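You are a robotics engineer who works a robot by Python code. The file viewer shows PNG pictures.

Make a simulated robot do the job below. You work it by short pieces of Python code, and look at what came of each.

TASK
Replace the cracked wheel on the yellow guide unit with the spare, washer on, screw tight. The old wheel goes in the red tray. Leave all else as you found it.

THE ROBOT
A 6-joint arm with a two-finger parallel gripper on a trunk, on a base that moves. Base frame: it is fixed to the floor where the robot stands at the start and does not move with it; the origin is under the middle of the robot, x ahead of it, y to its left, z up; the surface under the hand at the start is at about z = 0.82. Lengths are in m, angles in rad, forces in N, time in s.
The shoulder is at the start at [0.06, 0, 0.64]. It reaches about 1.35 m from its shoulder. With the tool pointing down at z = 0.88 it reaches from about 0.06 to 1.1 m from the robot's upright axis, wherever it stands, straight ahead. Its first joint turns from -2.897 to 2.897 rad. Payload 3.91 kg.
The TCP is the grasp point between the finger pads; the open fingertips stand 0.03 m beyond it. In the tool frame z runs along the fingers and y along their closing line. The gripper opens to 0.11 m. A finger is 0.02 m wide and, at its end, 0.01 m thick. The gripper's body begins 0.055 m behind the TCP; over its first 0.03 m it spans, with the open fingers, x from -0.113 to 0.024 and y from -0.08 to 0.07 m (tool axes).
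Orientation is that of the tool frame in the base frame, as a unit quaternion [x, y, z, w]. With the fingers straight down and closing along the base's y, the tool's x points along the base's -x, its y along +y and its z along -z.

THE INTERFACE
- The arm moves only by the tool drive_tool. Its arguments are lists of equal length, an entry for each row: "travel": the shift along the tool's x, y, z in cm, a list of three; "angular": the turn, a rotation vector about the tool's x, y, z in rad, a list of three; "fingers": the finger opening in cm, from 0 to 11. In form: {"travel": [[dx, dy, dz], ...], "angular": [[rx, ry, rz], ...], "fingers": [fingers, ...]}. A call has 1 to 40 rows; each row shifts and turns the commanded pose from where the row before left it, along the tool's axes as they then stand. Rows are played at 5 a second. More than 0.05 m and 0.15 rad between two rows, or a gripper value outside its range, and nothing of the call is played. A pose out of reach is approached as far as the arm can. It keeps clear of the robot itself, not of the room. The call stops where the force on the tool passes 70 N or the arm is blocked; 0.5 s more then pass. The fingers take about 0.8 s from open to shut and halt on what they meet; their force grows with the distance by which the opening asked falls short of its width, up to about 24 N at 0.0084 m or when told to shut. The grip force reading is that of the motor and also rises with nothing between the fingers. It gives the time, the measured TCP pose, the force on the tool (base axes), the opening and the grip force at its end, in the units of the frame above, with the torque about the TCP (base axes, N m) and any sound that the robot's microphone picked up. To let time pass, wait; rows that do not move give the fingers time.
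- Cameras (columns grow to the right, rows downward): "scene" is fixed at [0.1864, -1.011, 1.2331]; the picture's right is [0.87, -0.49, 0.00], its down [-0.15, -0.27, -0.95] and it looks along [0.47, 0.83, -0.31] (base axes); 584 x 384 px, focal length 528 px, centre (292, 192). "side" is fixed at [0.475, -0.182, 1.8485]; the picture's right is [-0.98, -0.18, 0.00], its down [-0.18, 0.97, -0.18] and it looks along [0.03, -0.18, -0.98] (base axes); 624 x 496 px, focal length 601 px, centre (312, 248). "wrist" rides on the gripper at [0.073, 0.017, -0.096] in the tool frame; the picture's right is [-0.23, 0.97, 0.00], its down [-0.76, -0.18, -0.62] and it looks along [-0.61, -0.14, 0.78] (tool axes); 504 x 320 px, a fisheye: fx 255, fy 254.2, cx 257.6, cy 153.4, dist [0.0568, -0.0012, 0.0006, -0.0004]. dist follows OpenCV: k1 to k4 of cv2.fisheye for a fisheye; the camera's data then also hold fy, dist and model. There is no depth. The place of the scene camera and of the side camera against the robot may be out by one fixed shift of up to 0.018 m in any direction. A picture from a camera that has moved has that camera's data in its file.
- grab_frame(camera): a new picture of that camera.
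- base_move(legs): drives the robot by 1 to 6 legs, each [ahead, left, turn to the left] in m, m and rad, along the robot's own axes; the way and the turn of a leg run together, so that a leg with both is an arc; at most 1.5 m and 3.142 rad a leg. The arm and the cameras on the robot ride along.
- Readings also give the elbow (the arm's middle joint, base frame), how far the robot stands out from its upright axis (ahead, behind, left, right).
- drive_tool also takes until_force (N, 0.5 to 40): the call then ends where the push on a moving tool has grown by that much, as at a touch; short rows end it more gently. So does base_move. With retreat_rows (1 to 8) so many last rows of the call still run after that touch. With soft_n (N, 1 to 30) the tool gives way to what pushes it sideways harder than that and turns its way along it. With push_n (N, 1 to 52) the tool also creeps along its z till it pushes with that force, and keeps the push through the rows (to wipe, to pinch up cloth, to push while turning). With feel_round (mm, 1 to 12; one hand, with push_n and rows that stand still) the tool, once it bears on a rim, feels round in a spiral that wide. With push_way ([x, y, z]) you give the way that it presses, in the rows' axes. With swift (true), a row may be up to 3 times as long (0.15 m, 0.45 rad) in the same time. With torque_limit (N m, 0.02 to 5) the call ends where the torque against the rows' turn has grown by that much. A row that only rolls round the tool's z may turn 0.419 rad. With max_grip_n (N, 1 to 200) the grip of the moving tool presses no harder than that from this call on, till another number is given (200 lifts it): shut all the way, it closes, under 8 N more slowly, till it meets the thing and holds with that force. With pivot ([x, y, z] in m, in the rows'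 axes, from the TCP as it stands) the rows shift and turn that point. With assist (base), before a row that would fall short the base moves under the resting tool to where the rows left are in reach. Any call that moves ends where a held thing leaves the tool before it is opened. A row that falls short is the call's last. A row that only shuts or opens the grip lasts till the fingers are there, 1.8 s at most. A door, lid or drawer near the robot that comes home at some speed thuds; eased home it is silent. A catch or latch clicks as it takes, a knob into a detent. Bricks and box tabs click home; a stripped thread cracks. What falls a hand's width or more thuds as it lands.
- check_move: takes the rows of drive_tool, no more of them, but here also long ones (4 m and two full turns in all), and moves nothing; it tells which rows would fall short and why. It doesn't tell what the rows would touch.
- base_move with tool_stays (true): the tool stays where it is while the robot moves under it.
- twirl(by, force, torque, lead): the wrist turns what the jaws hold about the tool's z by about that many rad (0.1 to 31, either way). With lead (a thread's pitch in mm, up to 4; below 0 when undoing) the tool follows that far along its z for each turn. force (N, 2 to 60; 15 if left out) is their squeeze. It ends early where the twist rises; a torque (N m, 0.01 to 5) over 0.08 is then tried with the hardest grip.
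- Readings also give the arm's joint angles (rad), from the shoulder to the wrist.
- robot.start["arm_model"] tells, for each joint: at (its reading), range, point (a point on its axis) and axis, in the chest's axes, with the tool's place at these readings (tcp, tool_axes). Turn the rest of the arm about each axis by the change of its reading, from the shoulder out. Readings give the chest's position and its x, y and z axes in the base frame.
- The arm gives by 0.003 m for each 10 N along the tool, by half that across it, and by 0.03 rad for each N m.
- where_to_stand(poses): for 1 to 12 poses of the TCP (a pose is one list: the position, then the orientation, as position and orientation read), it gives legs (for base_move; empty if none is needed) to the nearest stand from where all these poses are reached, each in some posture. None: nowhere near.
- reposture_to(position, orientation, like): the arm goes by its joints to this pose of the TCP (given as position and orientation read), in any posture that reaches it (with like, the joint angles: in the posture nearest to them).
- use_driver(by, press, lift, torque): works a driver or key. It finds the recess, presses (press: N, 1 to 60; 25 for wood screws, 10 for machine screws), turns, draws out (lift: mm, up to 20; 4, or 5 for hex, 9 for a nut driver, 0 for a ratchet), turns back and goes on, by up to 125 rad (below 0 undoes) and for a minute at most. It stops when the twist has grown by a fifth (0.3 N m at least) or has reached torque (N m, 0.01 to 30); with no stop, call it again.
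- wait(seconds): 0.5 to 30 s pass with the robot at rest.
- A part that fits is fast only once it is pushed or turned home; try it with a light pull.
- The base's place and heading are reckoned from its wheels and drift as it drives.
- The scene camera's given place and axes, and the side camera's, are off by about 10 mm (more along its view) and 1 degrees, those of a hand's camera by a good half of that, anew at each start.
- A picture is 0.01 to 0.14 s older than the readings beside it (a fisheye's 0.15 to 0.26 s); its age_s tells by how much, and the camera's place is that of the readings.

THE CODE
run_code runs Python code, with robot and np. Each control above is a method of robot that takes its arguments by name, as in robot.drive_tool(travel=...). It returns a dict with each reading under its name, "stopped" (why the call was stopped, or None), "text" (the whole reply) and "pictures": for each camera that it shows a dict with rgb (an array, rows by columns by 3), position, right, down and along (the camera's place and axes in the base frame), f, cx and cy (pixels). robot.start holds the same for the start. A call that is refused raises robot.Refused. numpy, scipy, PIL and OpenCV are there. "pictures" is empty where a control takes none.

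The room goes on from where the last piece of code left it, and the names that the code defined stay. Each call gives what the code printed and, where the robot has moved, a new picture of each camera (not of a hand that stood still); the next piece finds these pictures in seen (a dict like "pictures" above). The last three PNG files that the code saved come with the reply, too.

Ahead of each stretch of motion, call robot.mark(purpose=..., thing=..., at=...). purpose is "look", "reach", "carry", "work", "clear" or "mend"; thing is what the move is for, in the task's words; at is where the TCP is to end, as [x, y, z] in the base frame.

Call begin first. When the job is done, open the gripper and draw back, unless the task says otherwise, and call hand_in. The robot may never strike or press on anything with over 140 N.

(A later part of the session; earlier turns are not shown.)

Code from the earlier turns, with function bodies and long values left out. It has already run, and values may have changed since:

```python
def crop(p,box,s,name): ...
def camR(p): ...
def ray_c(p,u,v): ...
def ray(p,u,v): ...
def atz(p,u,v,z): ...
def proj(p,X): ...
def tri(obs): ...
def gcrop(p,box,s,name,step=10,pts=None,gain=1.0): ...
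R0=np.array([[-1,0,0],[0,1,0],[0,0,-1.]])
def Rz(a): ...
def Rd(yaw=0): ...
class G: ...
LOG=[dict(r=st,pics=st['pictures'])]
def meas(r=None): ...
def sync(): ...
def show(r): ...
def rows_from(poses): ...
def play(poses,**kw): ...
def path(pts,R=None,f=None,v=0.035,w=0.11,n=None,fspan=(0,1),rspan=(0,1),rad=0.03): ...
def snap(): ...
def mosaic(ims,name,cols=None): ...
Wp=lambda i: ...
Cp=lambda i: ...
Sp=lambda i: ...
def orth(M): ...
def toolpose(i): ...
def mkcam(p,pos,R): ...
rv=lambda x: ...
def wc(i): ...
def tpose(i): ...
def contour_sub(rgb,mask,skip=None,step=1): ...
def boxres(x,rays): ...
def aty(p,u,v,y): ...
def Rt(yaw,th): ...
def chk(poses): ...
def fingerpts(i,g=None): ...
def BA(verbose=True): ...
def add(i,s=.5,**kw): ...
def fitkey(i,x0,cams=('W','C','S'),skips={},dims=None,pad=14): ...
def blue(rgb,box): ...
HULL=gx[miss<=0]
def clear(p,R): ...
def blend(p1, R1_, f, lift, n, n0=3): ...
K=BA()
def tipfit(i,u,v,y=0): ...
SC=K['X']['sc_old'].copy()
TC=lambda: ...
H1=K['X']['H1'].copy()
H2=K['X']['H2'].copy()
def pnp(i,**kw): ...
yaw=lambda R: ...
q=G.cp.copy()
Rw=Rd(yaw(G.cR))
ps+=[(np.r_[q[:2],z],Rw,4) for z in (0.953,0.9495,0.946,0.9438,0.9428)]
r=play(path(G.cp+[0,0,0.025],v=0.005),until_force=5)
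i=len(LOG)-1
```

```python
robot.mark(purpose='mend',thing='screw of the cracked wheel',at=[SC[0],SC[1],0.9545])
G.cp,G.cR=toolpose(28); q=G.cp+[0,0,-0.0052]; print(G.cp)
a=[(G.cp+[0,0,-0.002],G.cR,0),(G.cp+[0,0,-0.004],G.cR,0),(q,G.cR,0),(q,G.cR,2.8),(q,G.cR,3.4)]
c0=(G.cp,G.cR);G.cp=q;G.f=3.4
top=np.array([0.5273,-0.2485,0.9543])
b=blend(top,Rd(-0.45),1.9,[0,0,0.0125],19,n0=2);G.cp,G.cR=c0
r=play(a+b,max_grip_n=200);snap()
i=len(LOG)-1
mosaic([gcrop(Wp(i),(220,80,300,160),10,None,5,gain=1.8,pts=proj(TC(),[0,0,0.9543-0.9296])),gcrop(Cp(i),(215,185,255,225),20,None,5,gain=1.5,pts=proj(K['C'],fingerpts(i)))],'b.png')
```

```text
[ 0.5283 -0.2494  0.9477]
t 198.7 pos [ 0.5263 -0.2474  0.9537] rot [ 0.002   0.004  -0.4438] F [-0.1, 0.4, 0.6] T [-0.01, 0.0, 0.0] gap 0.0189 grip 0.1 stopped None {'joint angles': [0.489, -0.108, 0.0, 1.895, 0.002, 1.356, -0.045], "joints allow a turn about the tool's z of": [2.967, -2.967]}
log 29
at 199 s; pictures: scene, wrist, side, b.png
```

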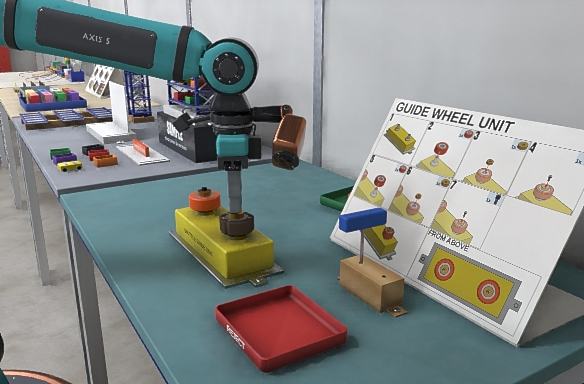

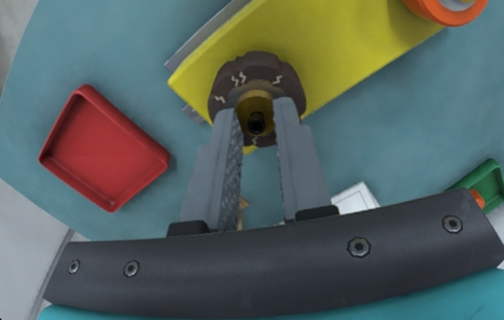

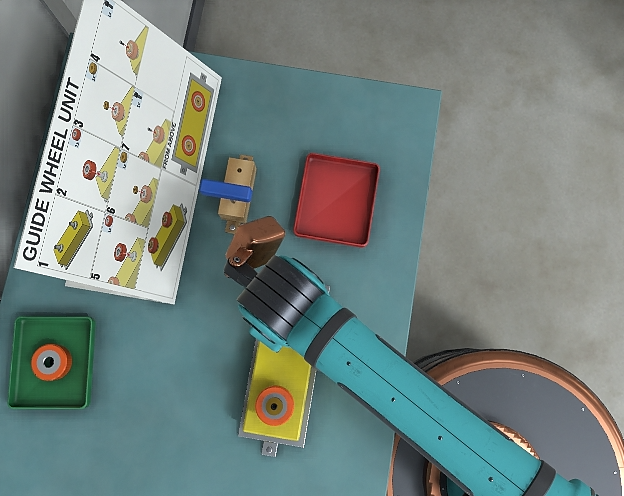

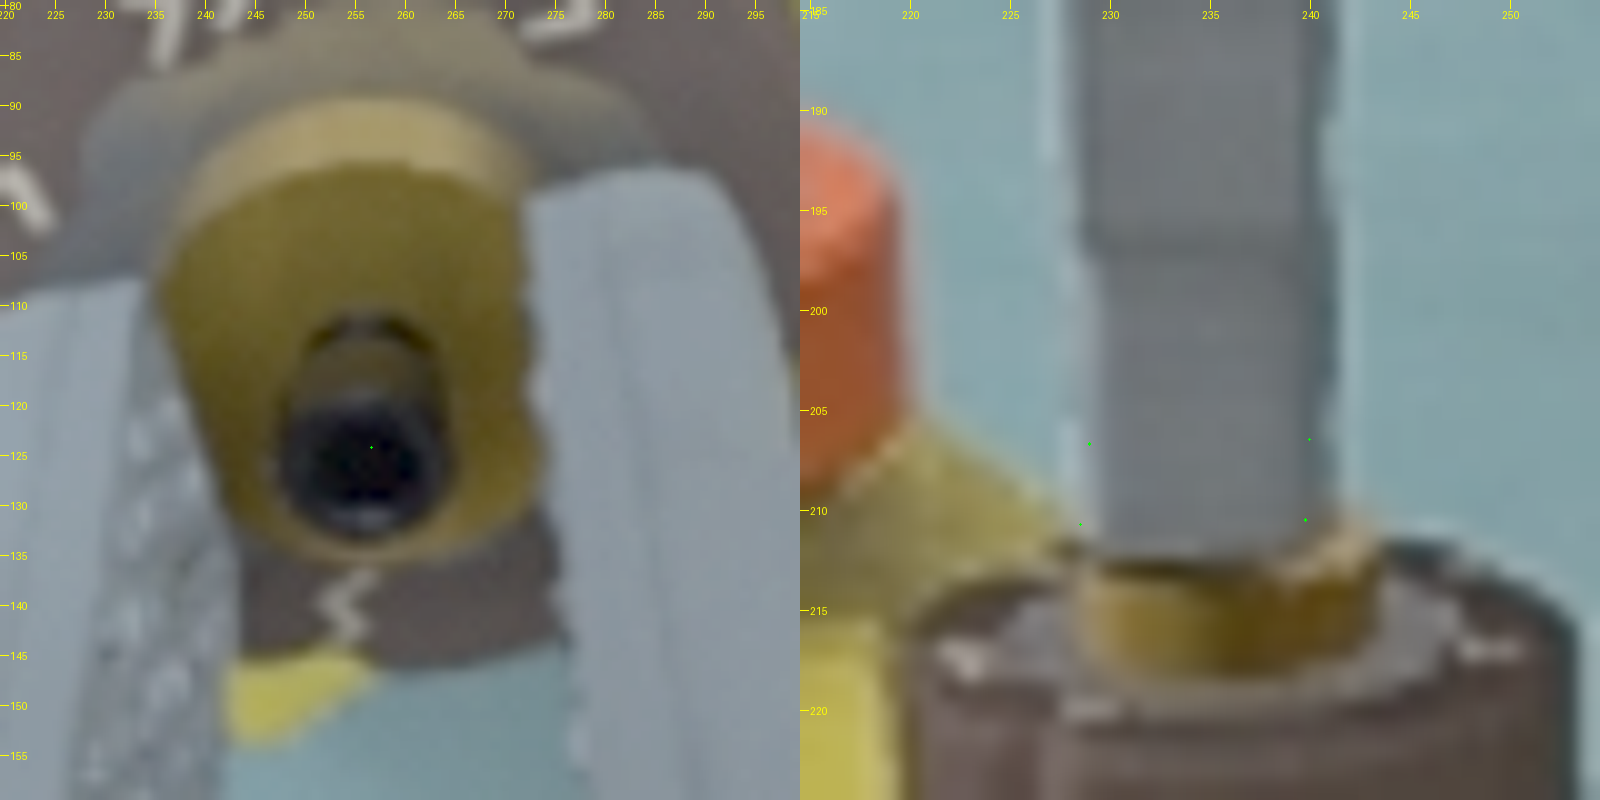

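```python
robot.mark(purpose='work',thing='screw of the cracked wheel',at=[SC[0],SC[1],0.959])
r=robot.twirl(by=-7.8,force=15,lead=-1.0);G.last=r;sync();print(r['text']);snap()
i=len(LOG)-1
mosaic([gcrop(Wp(i),(220,80,300,160),10,None,5,gain=1.8,pts=proj(TC(),[0,0,0.9514-0.9266])),gcrop(Cp(i),(215,185,255,225),20,None,5,gain=1.5,pts=proj(K['C'],fingerpts(i)))],'b.png')
for y in (-0.9,-1.1,-1.3,-1.57,2.1,1.57):
    X=H2+[0,0,0.0305]+HULL@Rd(y).T
    print(y,clear(H2+[0,0,0.0305],Rd(y)),'key',np.linalg.norm(np.maximum(np.abs(X-(H1+[0,0,.071]))-[.044,.015,.012],0),axis=1).min().round(4))
```

```text
time_s: 205.2
position: [0.5291, -0.2488, 0.96]
orientation: [0.884, -0.467, 0.002, 0.0]
force: [-0.9, -1.4, 0.0]
torque: [-0.04, 0.0, -0.04]
finger_gap: 0.0088
grip_force: 15.1
joint angles: [0.49, -0.106, 0.0, 1.885, 0.0, 1.358, -2.66]
elbow: [0.0461, 0.0101, 1.2329]
robot x, y, heading: [-0.0015, 0.0004, 0.003]
stands out: [0.589, 0.305, 0.305, 0.346]
chest position: [0.0624, -0.0009, 0.64]
chest axes: [[1.0, 0.0, -0.0023], [0.0, 1.0, 0.0007], [0.0023, -0.0007, 1.0]]
fingers rolled: -2.618
strokes: 2
stopped: it has come off its thread and is still held
log 30
-0.9 board 0.076 table 0.094 unit 0.131 key 0.0026
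-1.1 board 0.074 table 0.094 unit 0.133 key 0.0026
-1.3 board 0.074 table 0.094 unit 0.138 key 0.008
-1.57 board 0.077 table 0.094 unit 0.152 key 0.0092
2.1 board 0.074 table 0.094 unit 0.098 key 0.0
1.57 board 0.056 table 0.094 unit 0.124 key 0.0
at 205 s; pictures: scene, wrist, side, b.png
```

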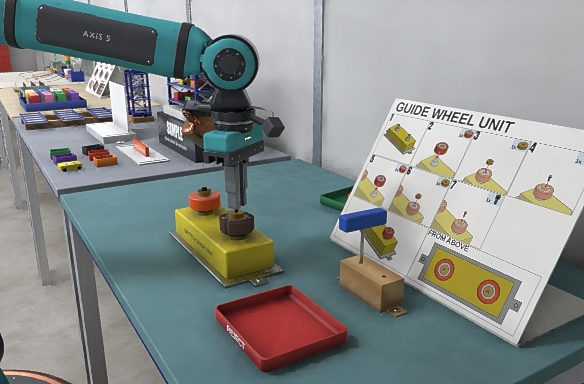

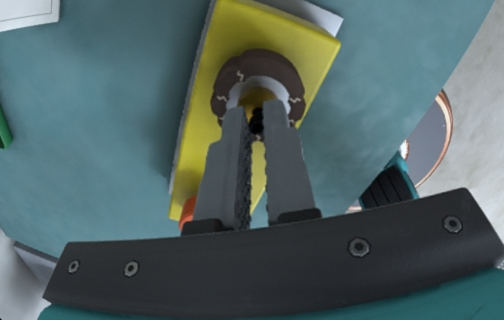

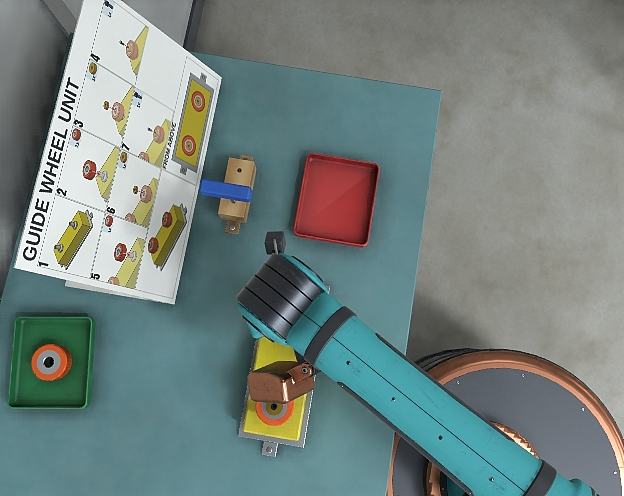

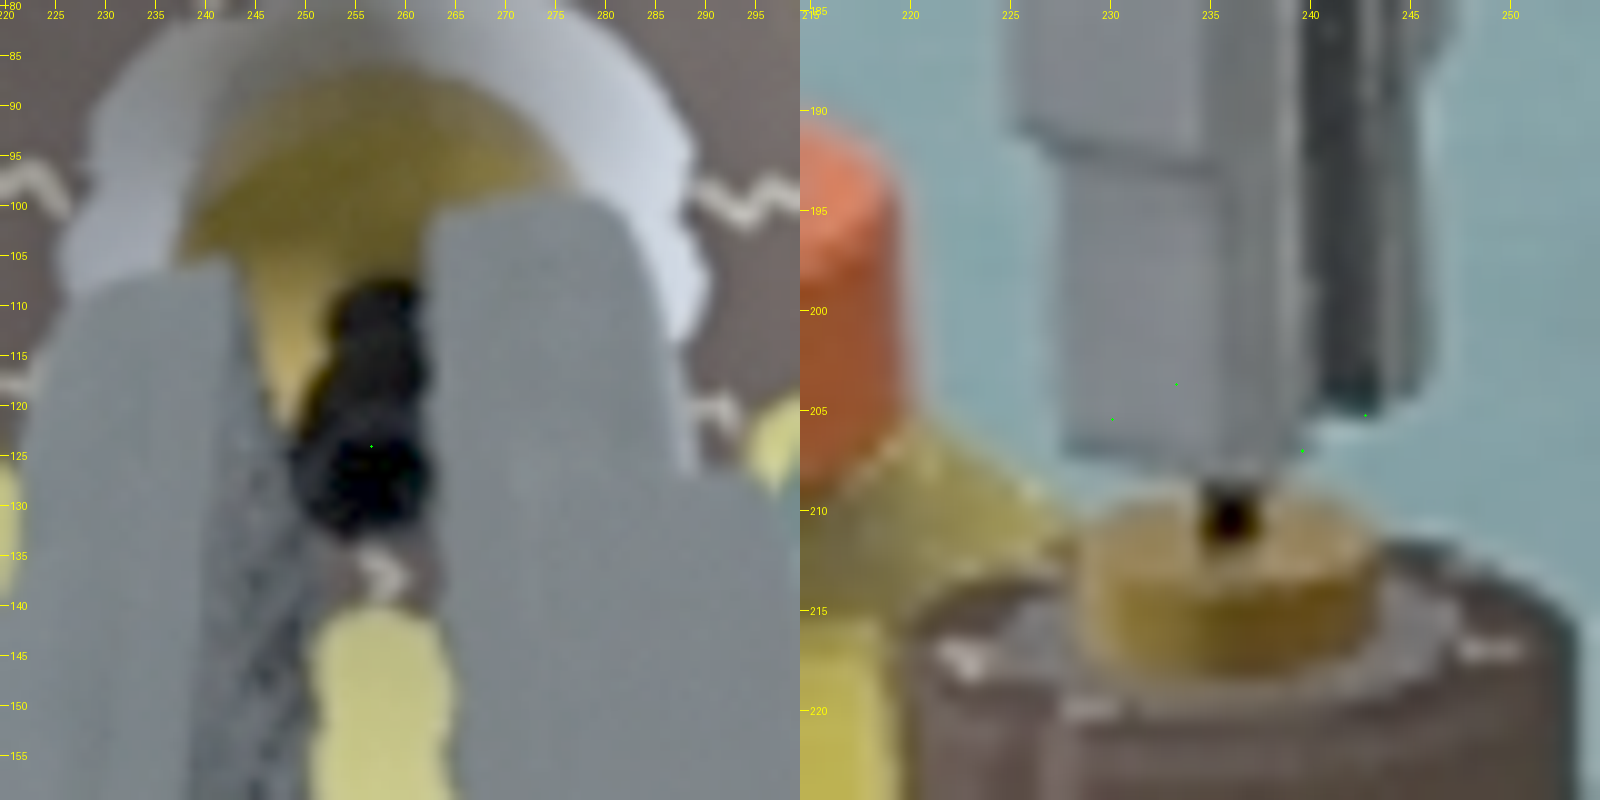

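```python
def ypath(pts,y1,f=None,v=0.03,w=0.13,rspan=(0,1),**kw):
    y0=yaw(G.cR);L=np.linalg.norm(np.diff(np.vstack([G.cp,pts]),axis=0),axis=1).sum()
    n=min(40,int(np.ceil(max(L/v,abs(y1-y0)/w/(rspan[1]-rspan[0]))))+2)
    ps=path(pts,R=Rd(y0),f=f,n=n,rspan=rspan,**kw)
    k=np.arange(n);sp=np.minimum(np.minimum(k+1,n-k),3.);s=np.clip((np.cumsum(sp)/sp.sum()-rspan[0])/(rspan[1]-rspan[0]),0,1)
    return [(p,Rz((y1-y0)*t)@R,g) for (p,R,g),t in zip(ps,s)]
G.cp,G.cR=toolpose(30);G.f=0
robot.mark(purpose='carry',thing='screw',at=(H2+[0,0,0.031]).tolist())
r=play(path(G.cp+[-0.0003,0.0003,0.02],v=0.005),until_force=6,max_grip_n=16);snap()
assert not r['stopped'] and r['finger_gap']>0.007
r=play(ypath([G.cp+[0.01,-0.015,0.035],H2+[0,-0.003,0.15],H2+[0,0,0.056]],-1.45,rspan=(0,.76),rad=0.03));snap()
i=len(LOG)-1
mosaic([gcrop(Wp(i-1),(220,70,300,150),10,None,5,gain=1.8),gcrop(Cp(i-1),(215,180,255,225),20,None,5,gain=1.5,pts=proj(K['C'],fingerpts(i-1)))],'a.png')
mosaic([gcrop(Wp(i),(200,50,320,170),8,None,10,gain=1.5,pts=proj(wc(i),[K['X'][n] for n in('H2','bA','bB')])),gcrop(Cp(i),(363,245,403,290),20,None,5,gain=1.3,pts=proj(K['C'],[H2,H2+[0,0,.01]]))],'b.png')
```

```text
t 207.1 pos [ 0.5267 -0.2506  0.9803] rot [-0.0049  0.      2.1696] F [0.1, 0.2, 0.5] T [-0.02, -0.03, 0.01] gap 0.0088 grip 15.7 stopped None {'joint angles': [0.492, -0.113, 0.0, 1.854, 0.0, 1.395, -2.662], "joints allow a turn about the tool's z of": [5.585, -0.349]}
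log 31
t 215.2 pos [ 0.6647 -0.4766  0.9203] rot [ 0.0022  0.0022 -1.4448] F [-0.9, 0.3, 0.1] T [-0.02, 0.03, 0.02] gap 0.0088 grip 15.2 stopped None {'joint angles': [0.668, 0.3, 0.0, 1.47, 0.002, 1.37, 0.775], "joints allow a turn about the tool's z of": [2.094, -3.665]}
log 32
at 215 s; pictures: scene, wrist, side, a.png, b.png
```

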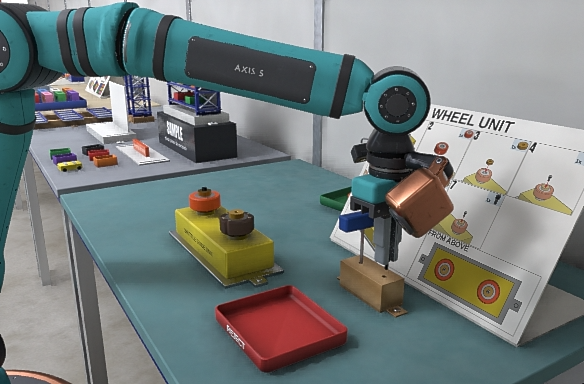

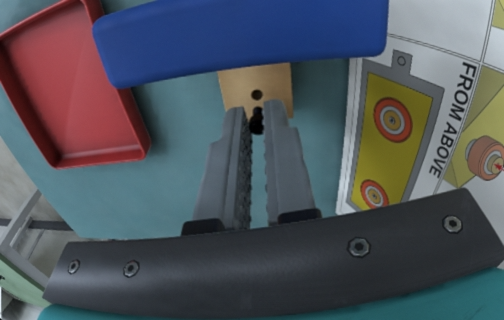

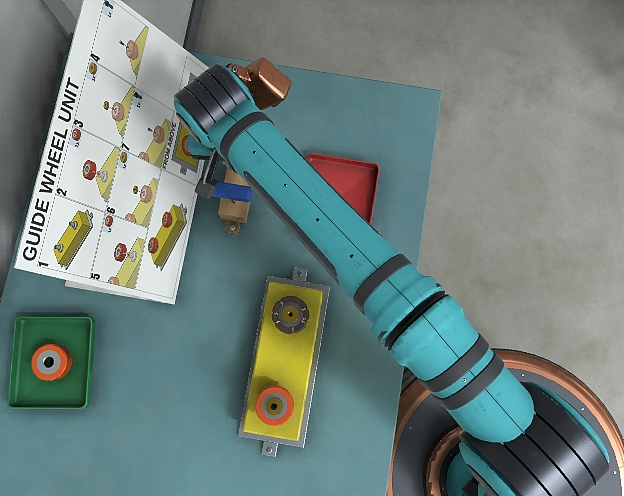

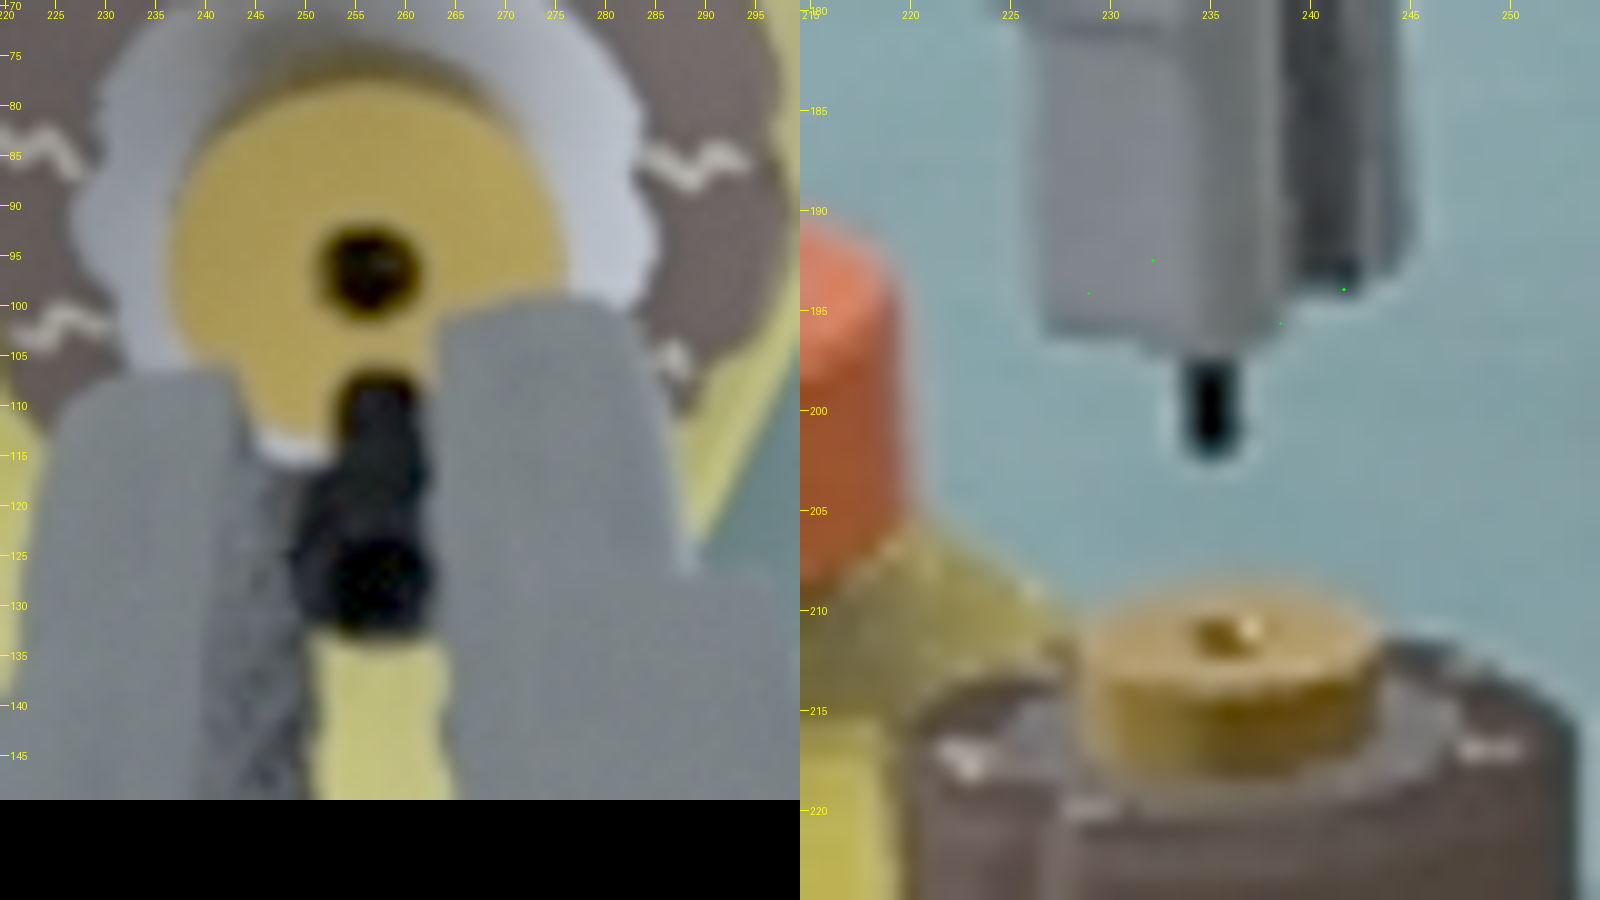

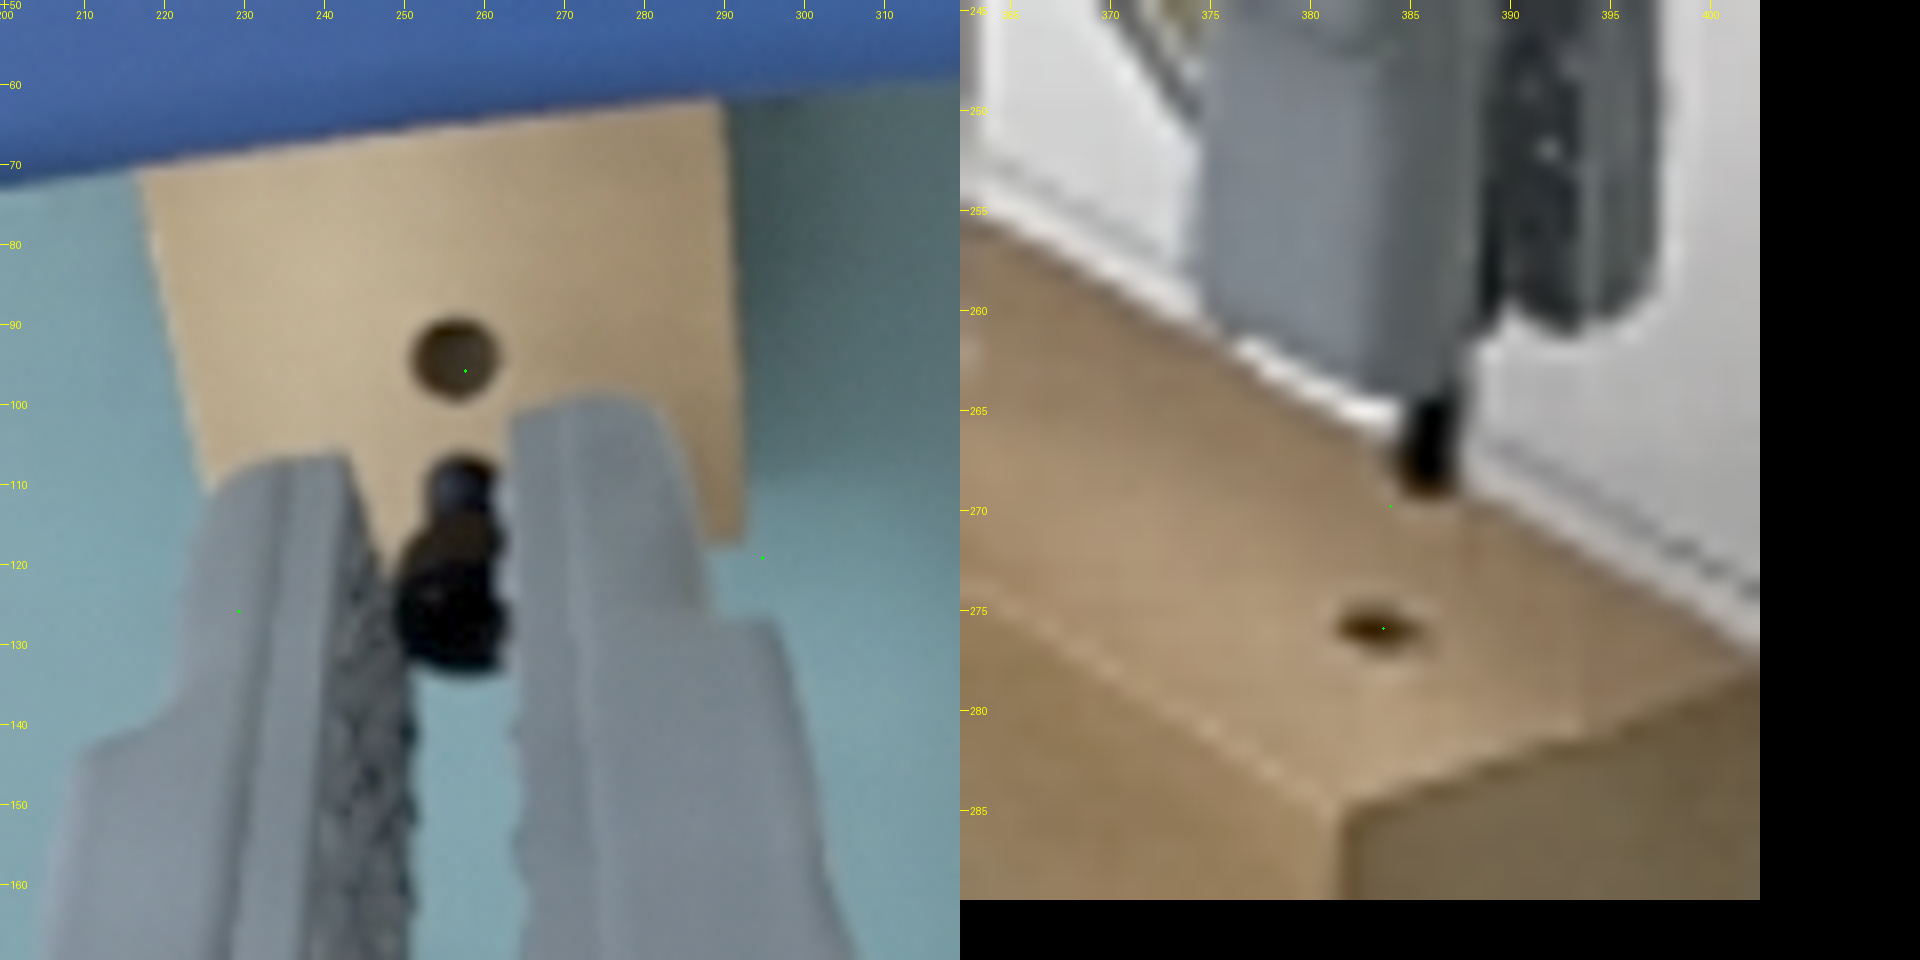

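```python
p,R=pnp(32,H2=(256.4,94.4),bB=(292.7,117.5),pw2=(392.8,120.2),pt2=(401.5,60.6))
t,e=tri([(wc(32),257.4,110.8),(K['C'],385.8,268.5)]);h,e2=tri([(wc(32),256.4,94.4),(K['C'],383.5,275.9)])
print(t,e,h,e2,h-t,'tip in tool',R.T@(t-p))
p_,R_=tpose(31);t2,e=tri([(wc(31),257.4,110.8),(K['C'],235.1,201.9)]);h2,e2=tri([(wc(31),256.4,96.8),(K['C'],235.9,211.3)]);print(t2,e,h2,e2,R_.T@(t2-p_))
print('hole dia',np.linalg.norm(atz(wc(32),250.9,94.4,H2[2])-atz(wc(32),261.9,94.4,H2[2])),'shank',np.linalg.norm(atz(wc(32),252.6,110.8,t[2])-atz(wc(32),262,110.8,t[2])),'washer hole',np.linalg.norm(atz(wc(31),251.3,96.8,.919)-atz(wc(31),261.5,96.8,.919)))
```

```text
pnp [ 0.0008 -0.0005  0.001  -0.0025 -0.001   0.0008] res 0.5285406711450378 pose [ 0.6649 -0.4762  0.9218] [ 0.0034 -0.0002 -1.4453]
[ 0.665  -0.4788  0.8777] [0.000248618503276007, 0.0002486185032757902] [ 0.6649 -0.4748  0.8639] [0.00020078782205259032, 0.00020078782205255408] [-0.0001  0.0041 -0.0138] tip in tool [-0.0028 -0.0004  0.0441]
[ 0.5264 -0.2479  0.9369] [0.0008061008921574638, 0.000806100892157603] [ 0.5272 -0.2484  0.92  ] [0.0006591784740783637, 0.0006591784740782866] [-0.0021 -0.0005  0.0442]
hole dia 0.006841382854379333 shank 0.005498101894218541 washer hole 0.006560159072585037
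at 215 s; pictures: none, as the robot has not moved
```

```python
r=play(path(G.cp+[-0.0001,0.0038,-0.0105],v=0.008));snap()
i=len(LOG)-1
mosaic([gcrop(Wp(i),(235,85,280,135),18,None,5,gain=1.6),gcrop(Cp(i),(368,255,398,285),30,None,5,gain=1.3,pts=proj(K['C'],[H2,H2+[0,0,.0033]]))],'b.png')
```

```text
t 216.4 pos [ 0.6637 -0.4719  0.9091] rot [ 0.0022  0.0022 -1.4448] F [-0.1, 0.2, 0.1] T [-0.01, 0.0, 0.01] gap 0.0088 grip 15.5 stopped None {'joint angles': [0.665, 0.298, 0.0, 1.492, 0.002, 1.347, 0.778], "joints allow a turn about the tool's z of": [2.094, -3.665]}
log 33
at 216 s; pictures: scene, wrist, side, b.png
```

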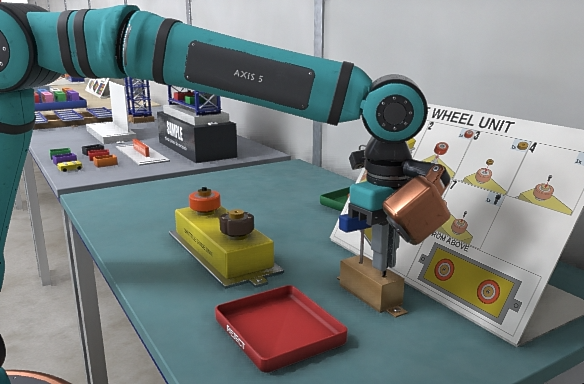

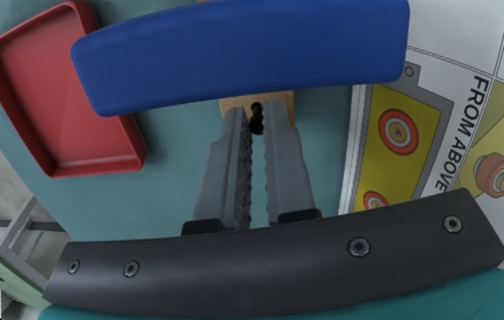

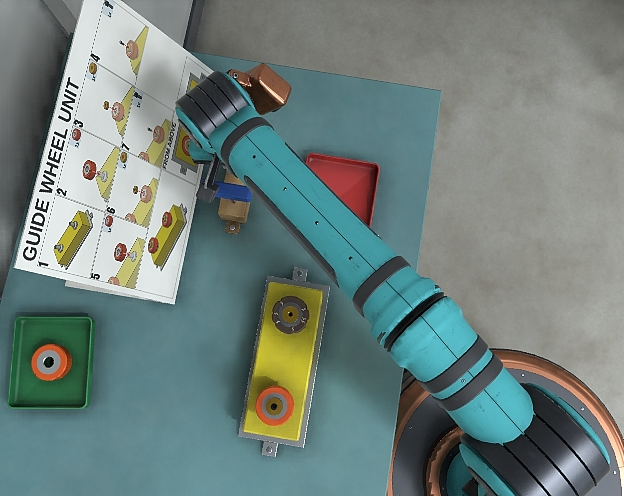

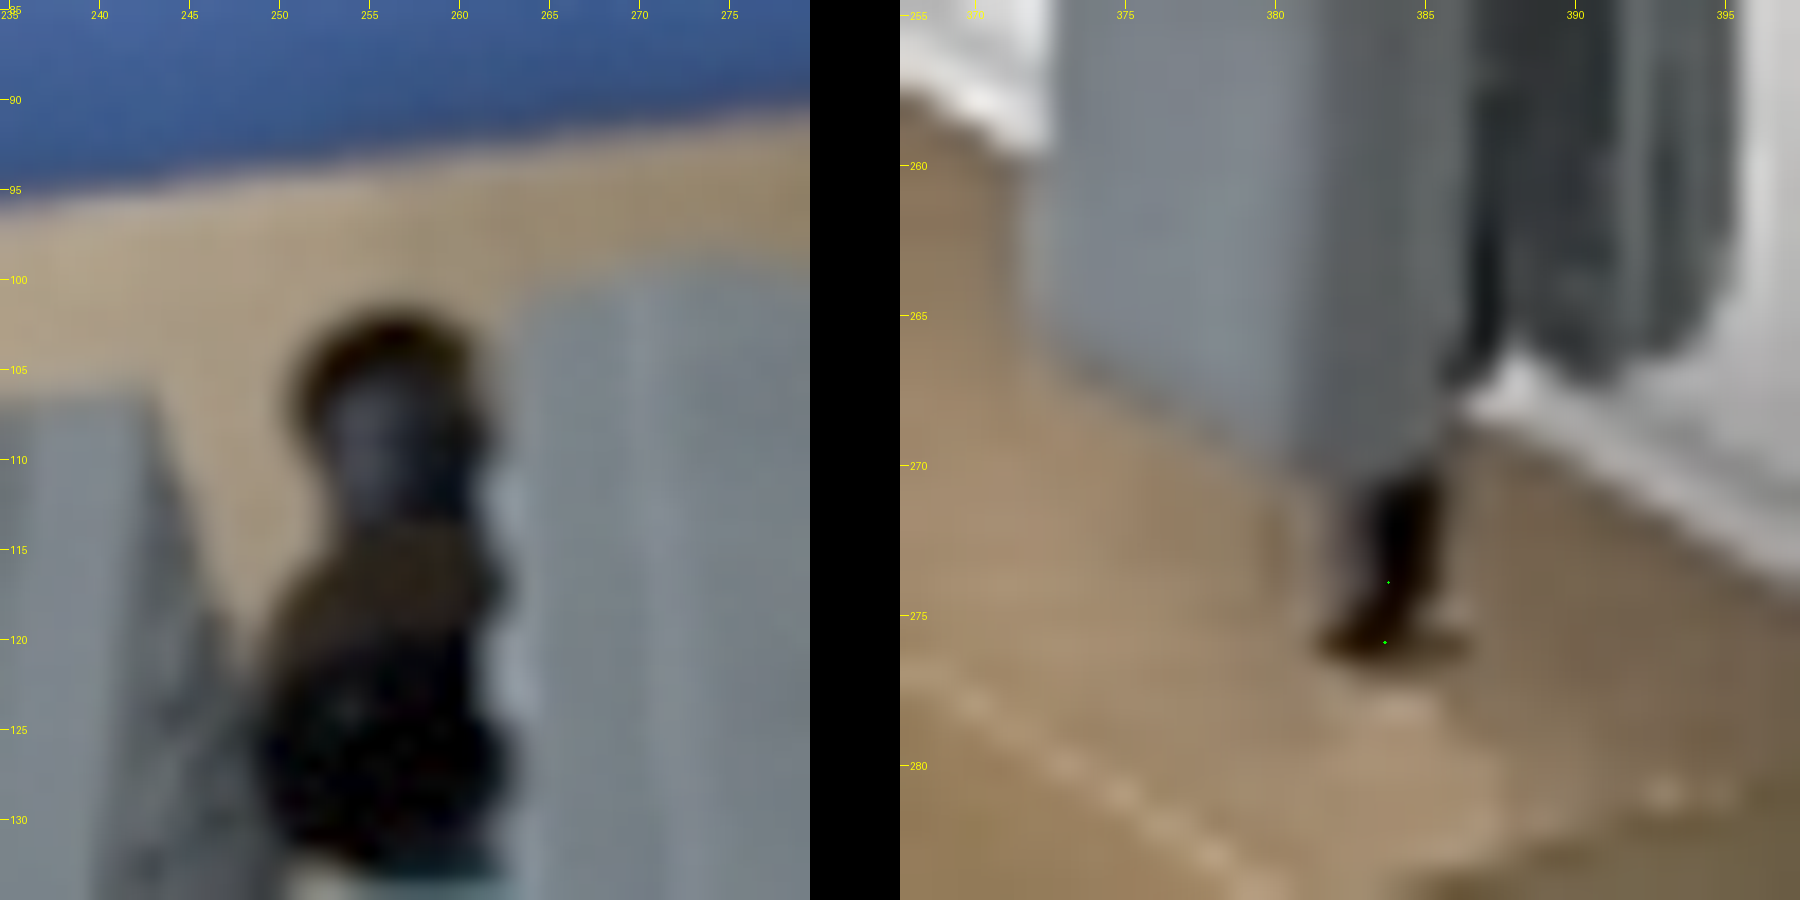

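```python
r=play(path([G.cp+[-0.0003,0.0002,-0.001],G.cp+[-0.0003,0.0002,-0.0148]],v=0.003,rad=.0004),until_force=2.5);snap()
i=len(LOG)-1
mosaic([gcrop(Wp(i),(235,85,280,135),18,None,5,gain=1.6),gcrop(Cp(i),(335,190,425,295),9,None,10,gain=1.3)],'b.png')
```

```text
t 218.1 pos [ 0.6647 -0.4721  0.8949] rot [ 0.0022  0.0022 -1.4448] F [-0.4, 0.6, -0.2] T [-0.02, 0.01, 0.02] gap 0.0088 grip 15.5 stopped None {'joint angles': [0.665, 0.302, 0.0, 1.515, 0.002, 1.323, 0.778], "joints allow a turn about the tool's z of": [2.094, -3.665]}
log 34
at 218 s; pictures: scene, wrist, side, b.png
```

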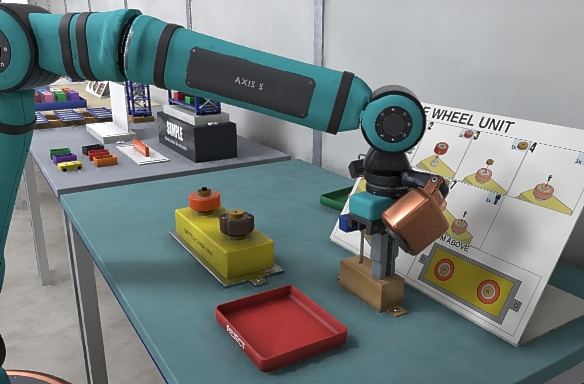

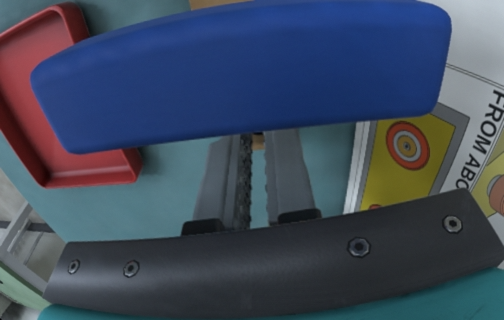

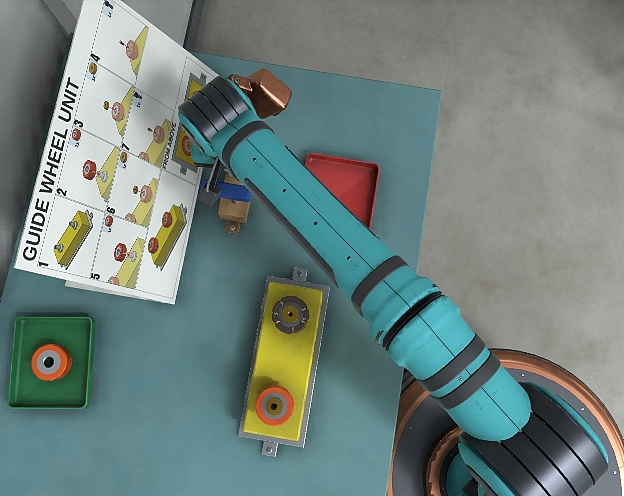

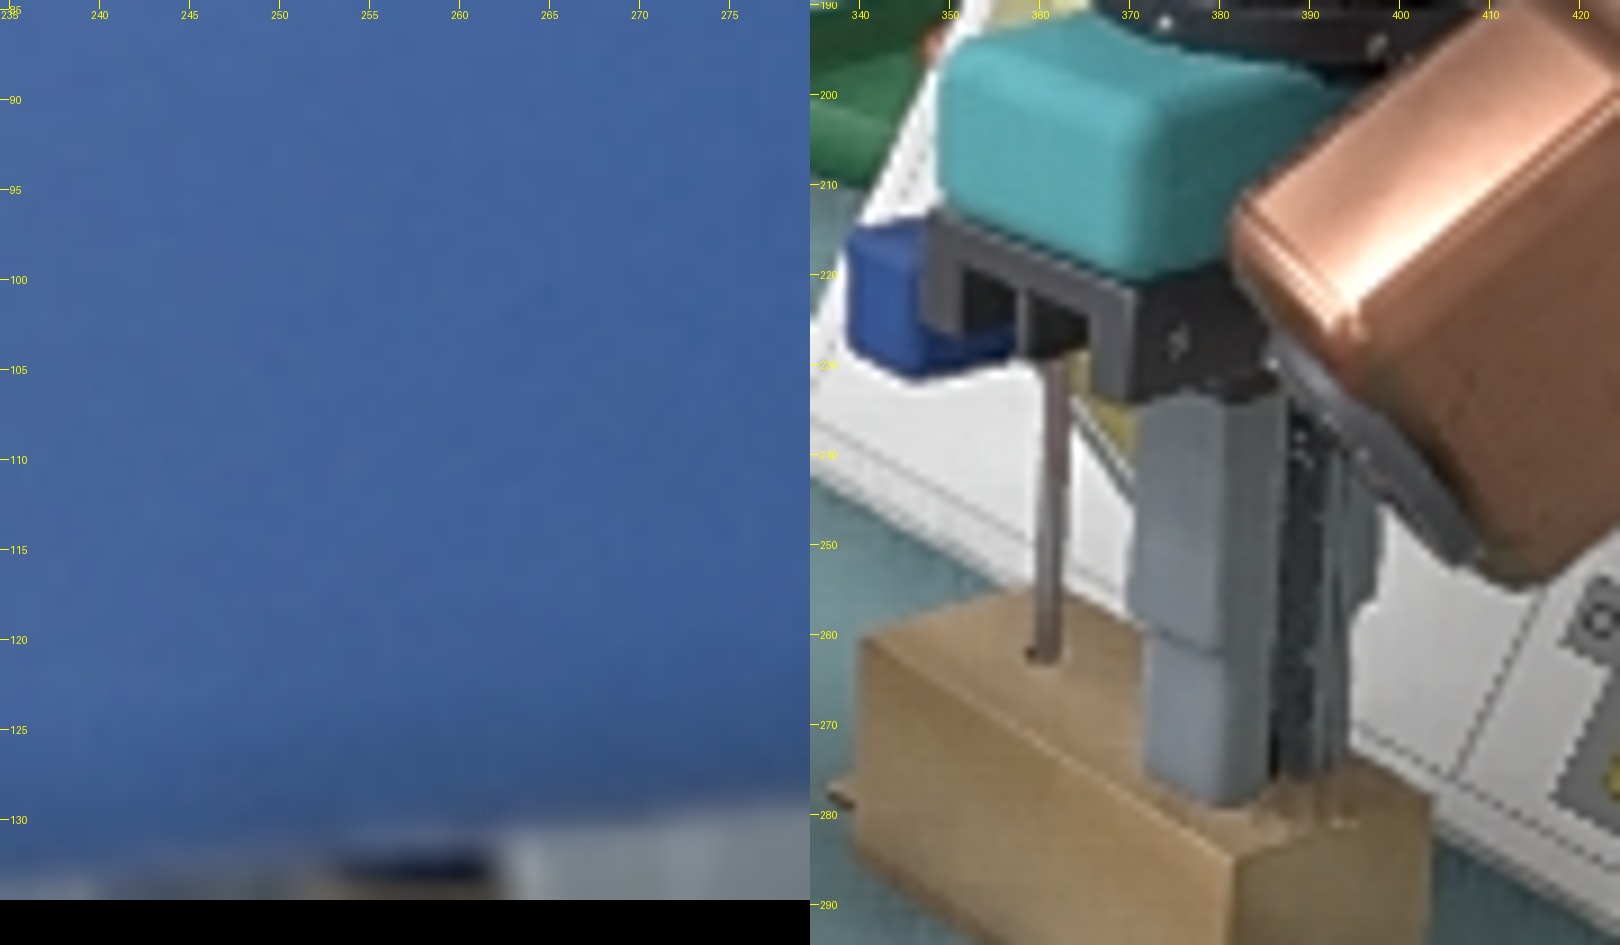

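```python
SPK=(G.cp.copy(),G.cR.copy(),toolpose(34))
print('far edge',[atz(K['C'],*uv,0.8195) for uv in [(298,159),(355,181),(583,297)]])
SP=K['X']['spare'].copy()
bc=K['X']['bcorner'];bt=tri([(K['S'],15,268),(K['C'],395,98)])[0];print(bc,bt)
edge=np.array([bc+(bt-bc)*t for t in np.linspace(0,1,40)])
for y in (-1.45,-1.0,-0.6,-0.3,0,0.6,1.2,1.57):
    X=np.r_[SP[:2],0.86]+HULL@Rd(y).T
    print(y,'spare: xmax %.3f ymin %.3f edge %.3f'%(X[:,0].max(),X[:,1].min(),np.linalg.norm(X[:,None]-edge,axis=2).min()),'| washer spot',clear(np.array([0.645,-0.18,0.851]),Rd(y)))
```

```text
far edge [array([1.0058, 0.3559, 0.8195]), array([1.0162, 0.0715, 0.8195]), array([ 0.9456, -0.616 ,  0.8195])]
[ 0.7295 -0.2322  0.8236] [ 0.879  -0.2271  1.0842]
-1.45 spare: xmax 0.961 ymin -0.219 edge 0.034 | washer spot board 0.090 table 0.051 unit 0.000
-1.0 spare: xmax 0.966 ymin -0.225 edge 0.060 | washer spot board 0.075 table 0.051 unit 0.015
-0.6 spare: xmax 0.992 ymin -0.223 edge 0.090 | washer spot board 0.052 table 0.051 unit 0.023
-0.3 spare: xmax 1.008 ymin -0.209 edge 0.102 | washer spot board 0.036 table 0.051 unit 0.026
0 spare: xmax 1.019 ymin -0.184 edge 0.102 | washer spot board 0.027 table 0.051 unit 0.026
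0.6 spare: xmax 1.030 ymin -0.156 edge 0.087 | washer spot board 0.085 table 0.051 unit 0.024
1.2 spare: xmax 1.018 ymin -0.182 edge 0.058 | washer spot board 0.081 table 0.051 unit 0.013
1.57 spare: xmax 0.989 ymin -0.194 edge 0.064 | washer spot board 0.114 table 0.051 unit 0.017
at 218 s; pictures: none, as the robot has not moved
```

```python
YW=-0.9
robot.mark(purpose='clear',thing='screw',at=(G.cp+[0,0,.1]).tolist())
r=play([(G.cp,G.cR,1.3),(G.cp,G.cR,2.2)])
robot.mark(purpose='reach',thing='washer',at=[SC[0],SC[1],0.9425])
tgt=np.array([SC[0],SC[1],0.962])
r=play(ypath([G.cp+[0,-0.002,0.125],tgt+[0.008,-0.012,0.035],tgt],YW,f=4,fspan=(0.2,.8),rspan=(0.3,.95),rad=0.035,v=0.03),max_grip_n=15);snap()
i=len(LOG)-1
mosaic([gcrop(Wp(i),(200,50,320,170),8,None,10,gain=1.5,pts=proj(wc(i),[SC+[0,0,-.0055]])),gcrop(Cp(i),(363,245,403,290),20,None,5,gain=1.3)],'b.png')
```

```text
t 219.1 pos [ 0.6648 -0.4718  0.895 ] rot [ 0.0022 -0.0044 -1.442 ] F [0.4, 1.1, 3.1] T [0.05, 0.05, -0.03] gap 0.0219 grip 0.5 stopped None {'mean force': [-0.24, 0.39, 1.9], 'joint angles': [0.665, 0.3, 0.0, 1.517, 0.003, 1.316, 0.778], "joints allow a turn about the tool's z of": [2.094, -3.665]}
t 222.9 pos [ 0.5266 -0.2483  0.9622] rot [-0.0041 -0.0083 -0.8978] F [0.1, 0.5, 0.1] T [-0.01, -0.04, 0.02] gap 0.0396 grip 0.1 stopped None {'joint angles': [0.489, -0.112, 0.0, 1.887, -0.005, 1.36, 0.407], "joints allow a turn about the tool's z of": [2.443, -3.316]}
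log 35
at 223 s; pictures: scene, wrist, side, b.png
```

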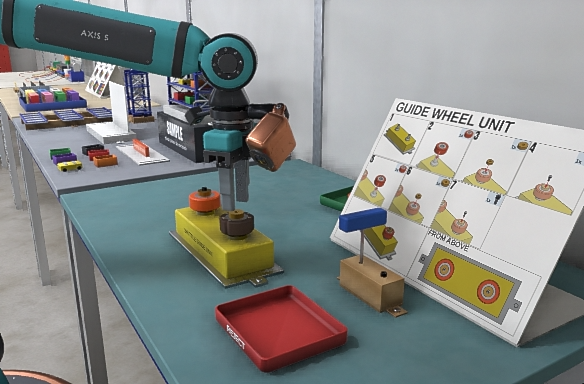

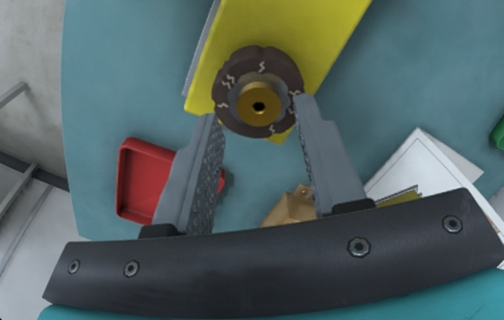

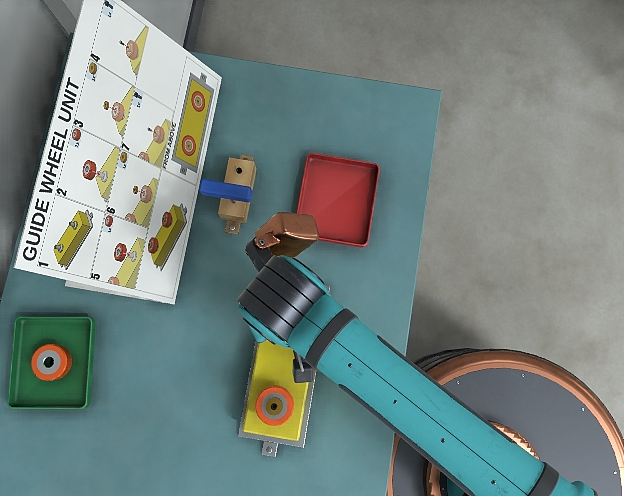

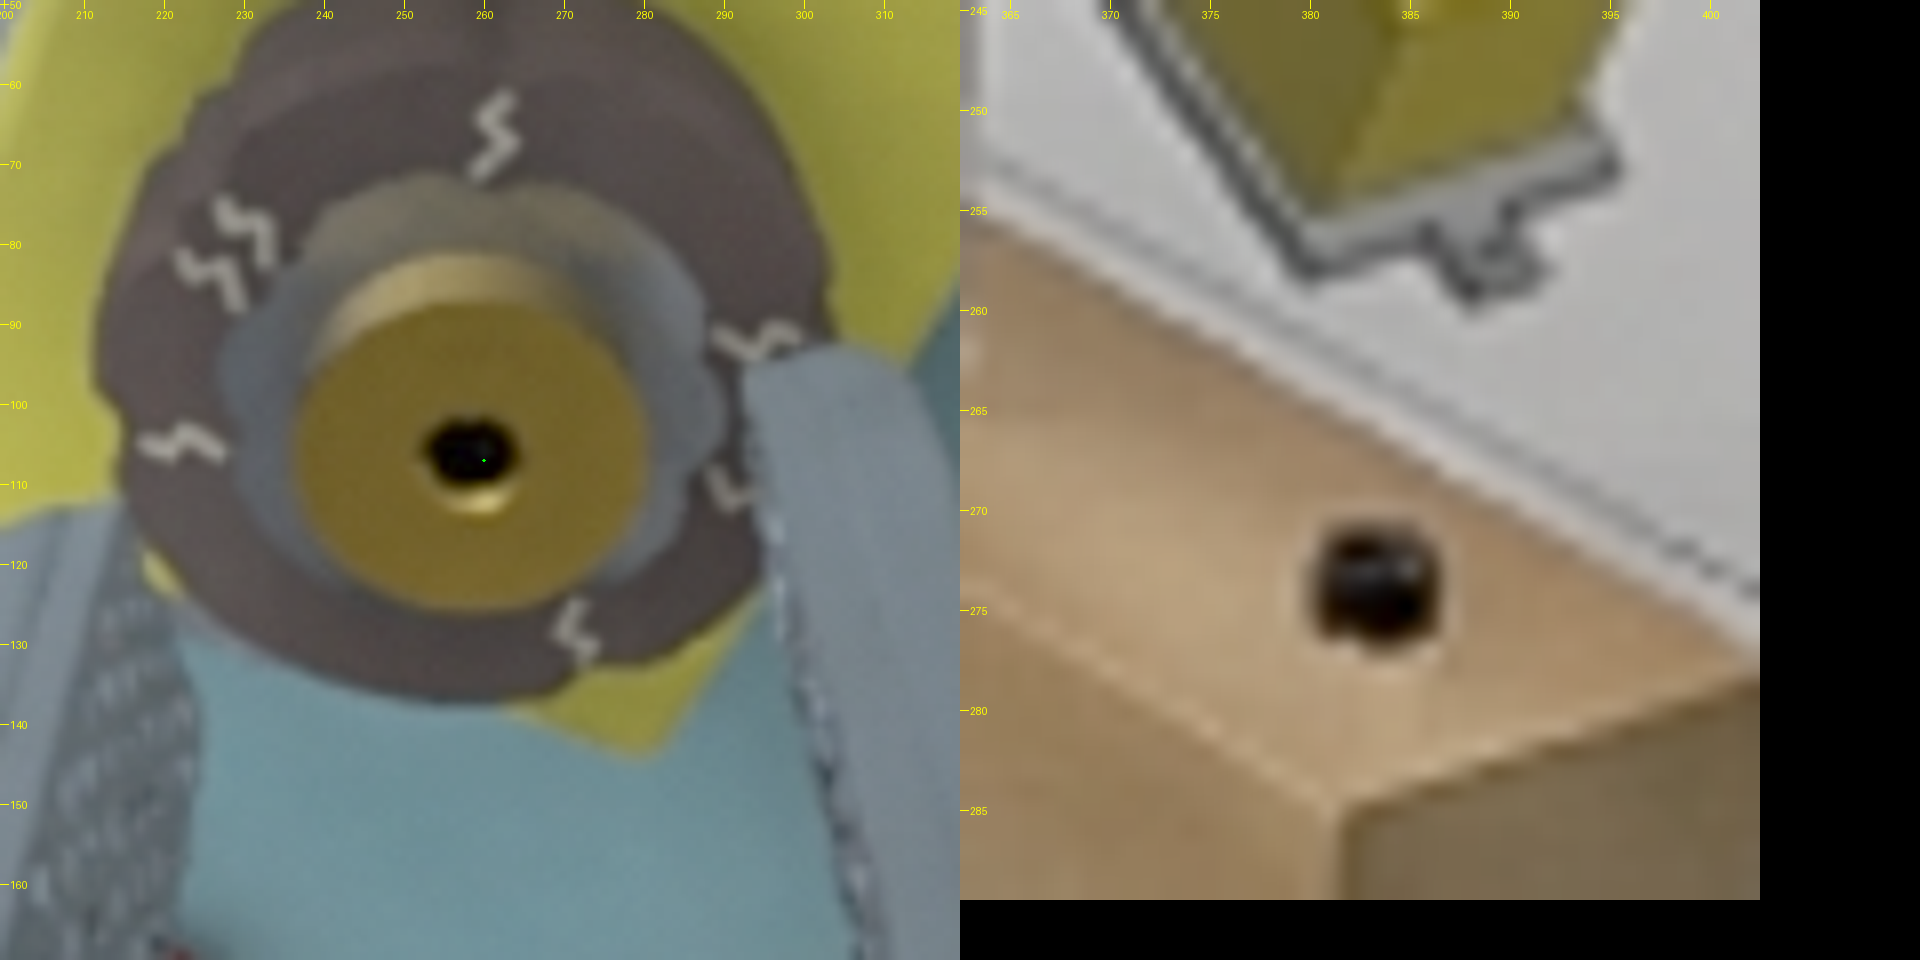

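```python
p,R=toolpose(35);w=atz(wc(35),258.4,107.3,0.9195);print(w,p,G.cp)
G.cp,G.cR=p,orth(R+G.cR)
r=play(path([w[0],w[1],0.943],R=Rd(YW),v=0.008))
r=play([(G.cp,G.cR,3.0),(G.cp,G.cR,0),(G.cp,G.cR,0)],max_grip_n=15);snap()
assert 0.022<r['finger_gap']<0.028
WS=np.array([0.66,-0.18,0.8515])
robot.mark(purpose='carry',thing='washer',at=WS.tolist())
r=play(path([G.cp+[0,0,0.035],[WS[0],WS[1],0.975],WS+[0,0,0.008]],v=0.02,rad=0.04))
assert not r['stopped']
r=play(path(WS+[0,0,-0.001],v=0.003),until_force=2.5);snap()
i=len(LOG)-1
mosaic([gcrop(Wp(i),(200,70,320,170),7,None,10,gain=1.5),gcrop(Cp(i),(215,200,260,240),18,None,5,gain=1.3)],'b.png')
```

```text
[ 0.527  -0.2484  0.9195] [ 0.5259 -0.2485  0.9627] [ 0.5278 -0.248   0.962 ]
t 224.2 pos [ 0.5277 -0.2505  0.9429] rot [ 0.0041 -0.0041 -0.896 ] F [-0.1, -0.5, -0.5] T [-0.01, -0.01, 0.0] gap 0.0396 grip 0.1 stopped None {'joint angles': [0.492, -0.105, 0.0, 1.915, 0.005, 1.326, 0.401], "joints allow a turn about the tool's z of": [2.443, -3.316]}
t 225.6 pos [ 0.5274 -0.2508  0.9431] rot [ 0.0041 -0.0021 -0.896 ] F [-0.5, 0.6, -0.3] T [0.02, 0.03, -0.02] gap 0.025 grip 13.2 stopped None {'mean force': [0.16, 0.02, -0.15], 'joint angles': [0.494, -0.103, 0.0, 1.913, 0.005, 1.33, 0.4], "joints allow a turn about the tool's z of": [2.443, -3.316]}
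log 36
t 229.3 pos [ 0.6598 -0.1803  0.8594] rot [ 0.0062 -0.0021 -0.896 ] F [-0.4, 0.3, -1.1] T [0.01, 0.01, -0.02] gap 0.025 grip 12.8 stopped None {'joint angles': [0.293, 0.087, 0.0, 1.864, 0.005, 1.187, 0.6], "joints allow a turn about the tool's z of": [2.269, -3.491]}
t 230.9 pos [ 0.6603 -0.1804  0.8505] rot [ 0.0041 -0.0021 -0.896 ] F [-0.3, 0.4, -0.2] T [-0.04, 0.02, -0.01] gap 0.025 grip 13.1 stopped None {'joint angles': [0.293, 0.091, 0.0, 1.874, 0.005, 1.171, 0.599], "joints allow a turn about the tool's z of": [2.269, -3.491]}
log 37
at 231 s; pictures: scene, wrist, side, b.png
```

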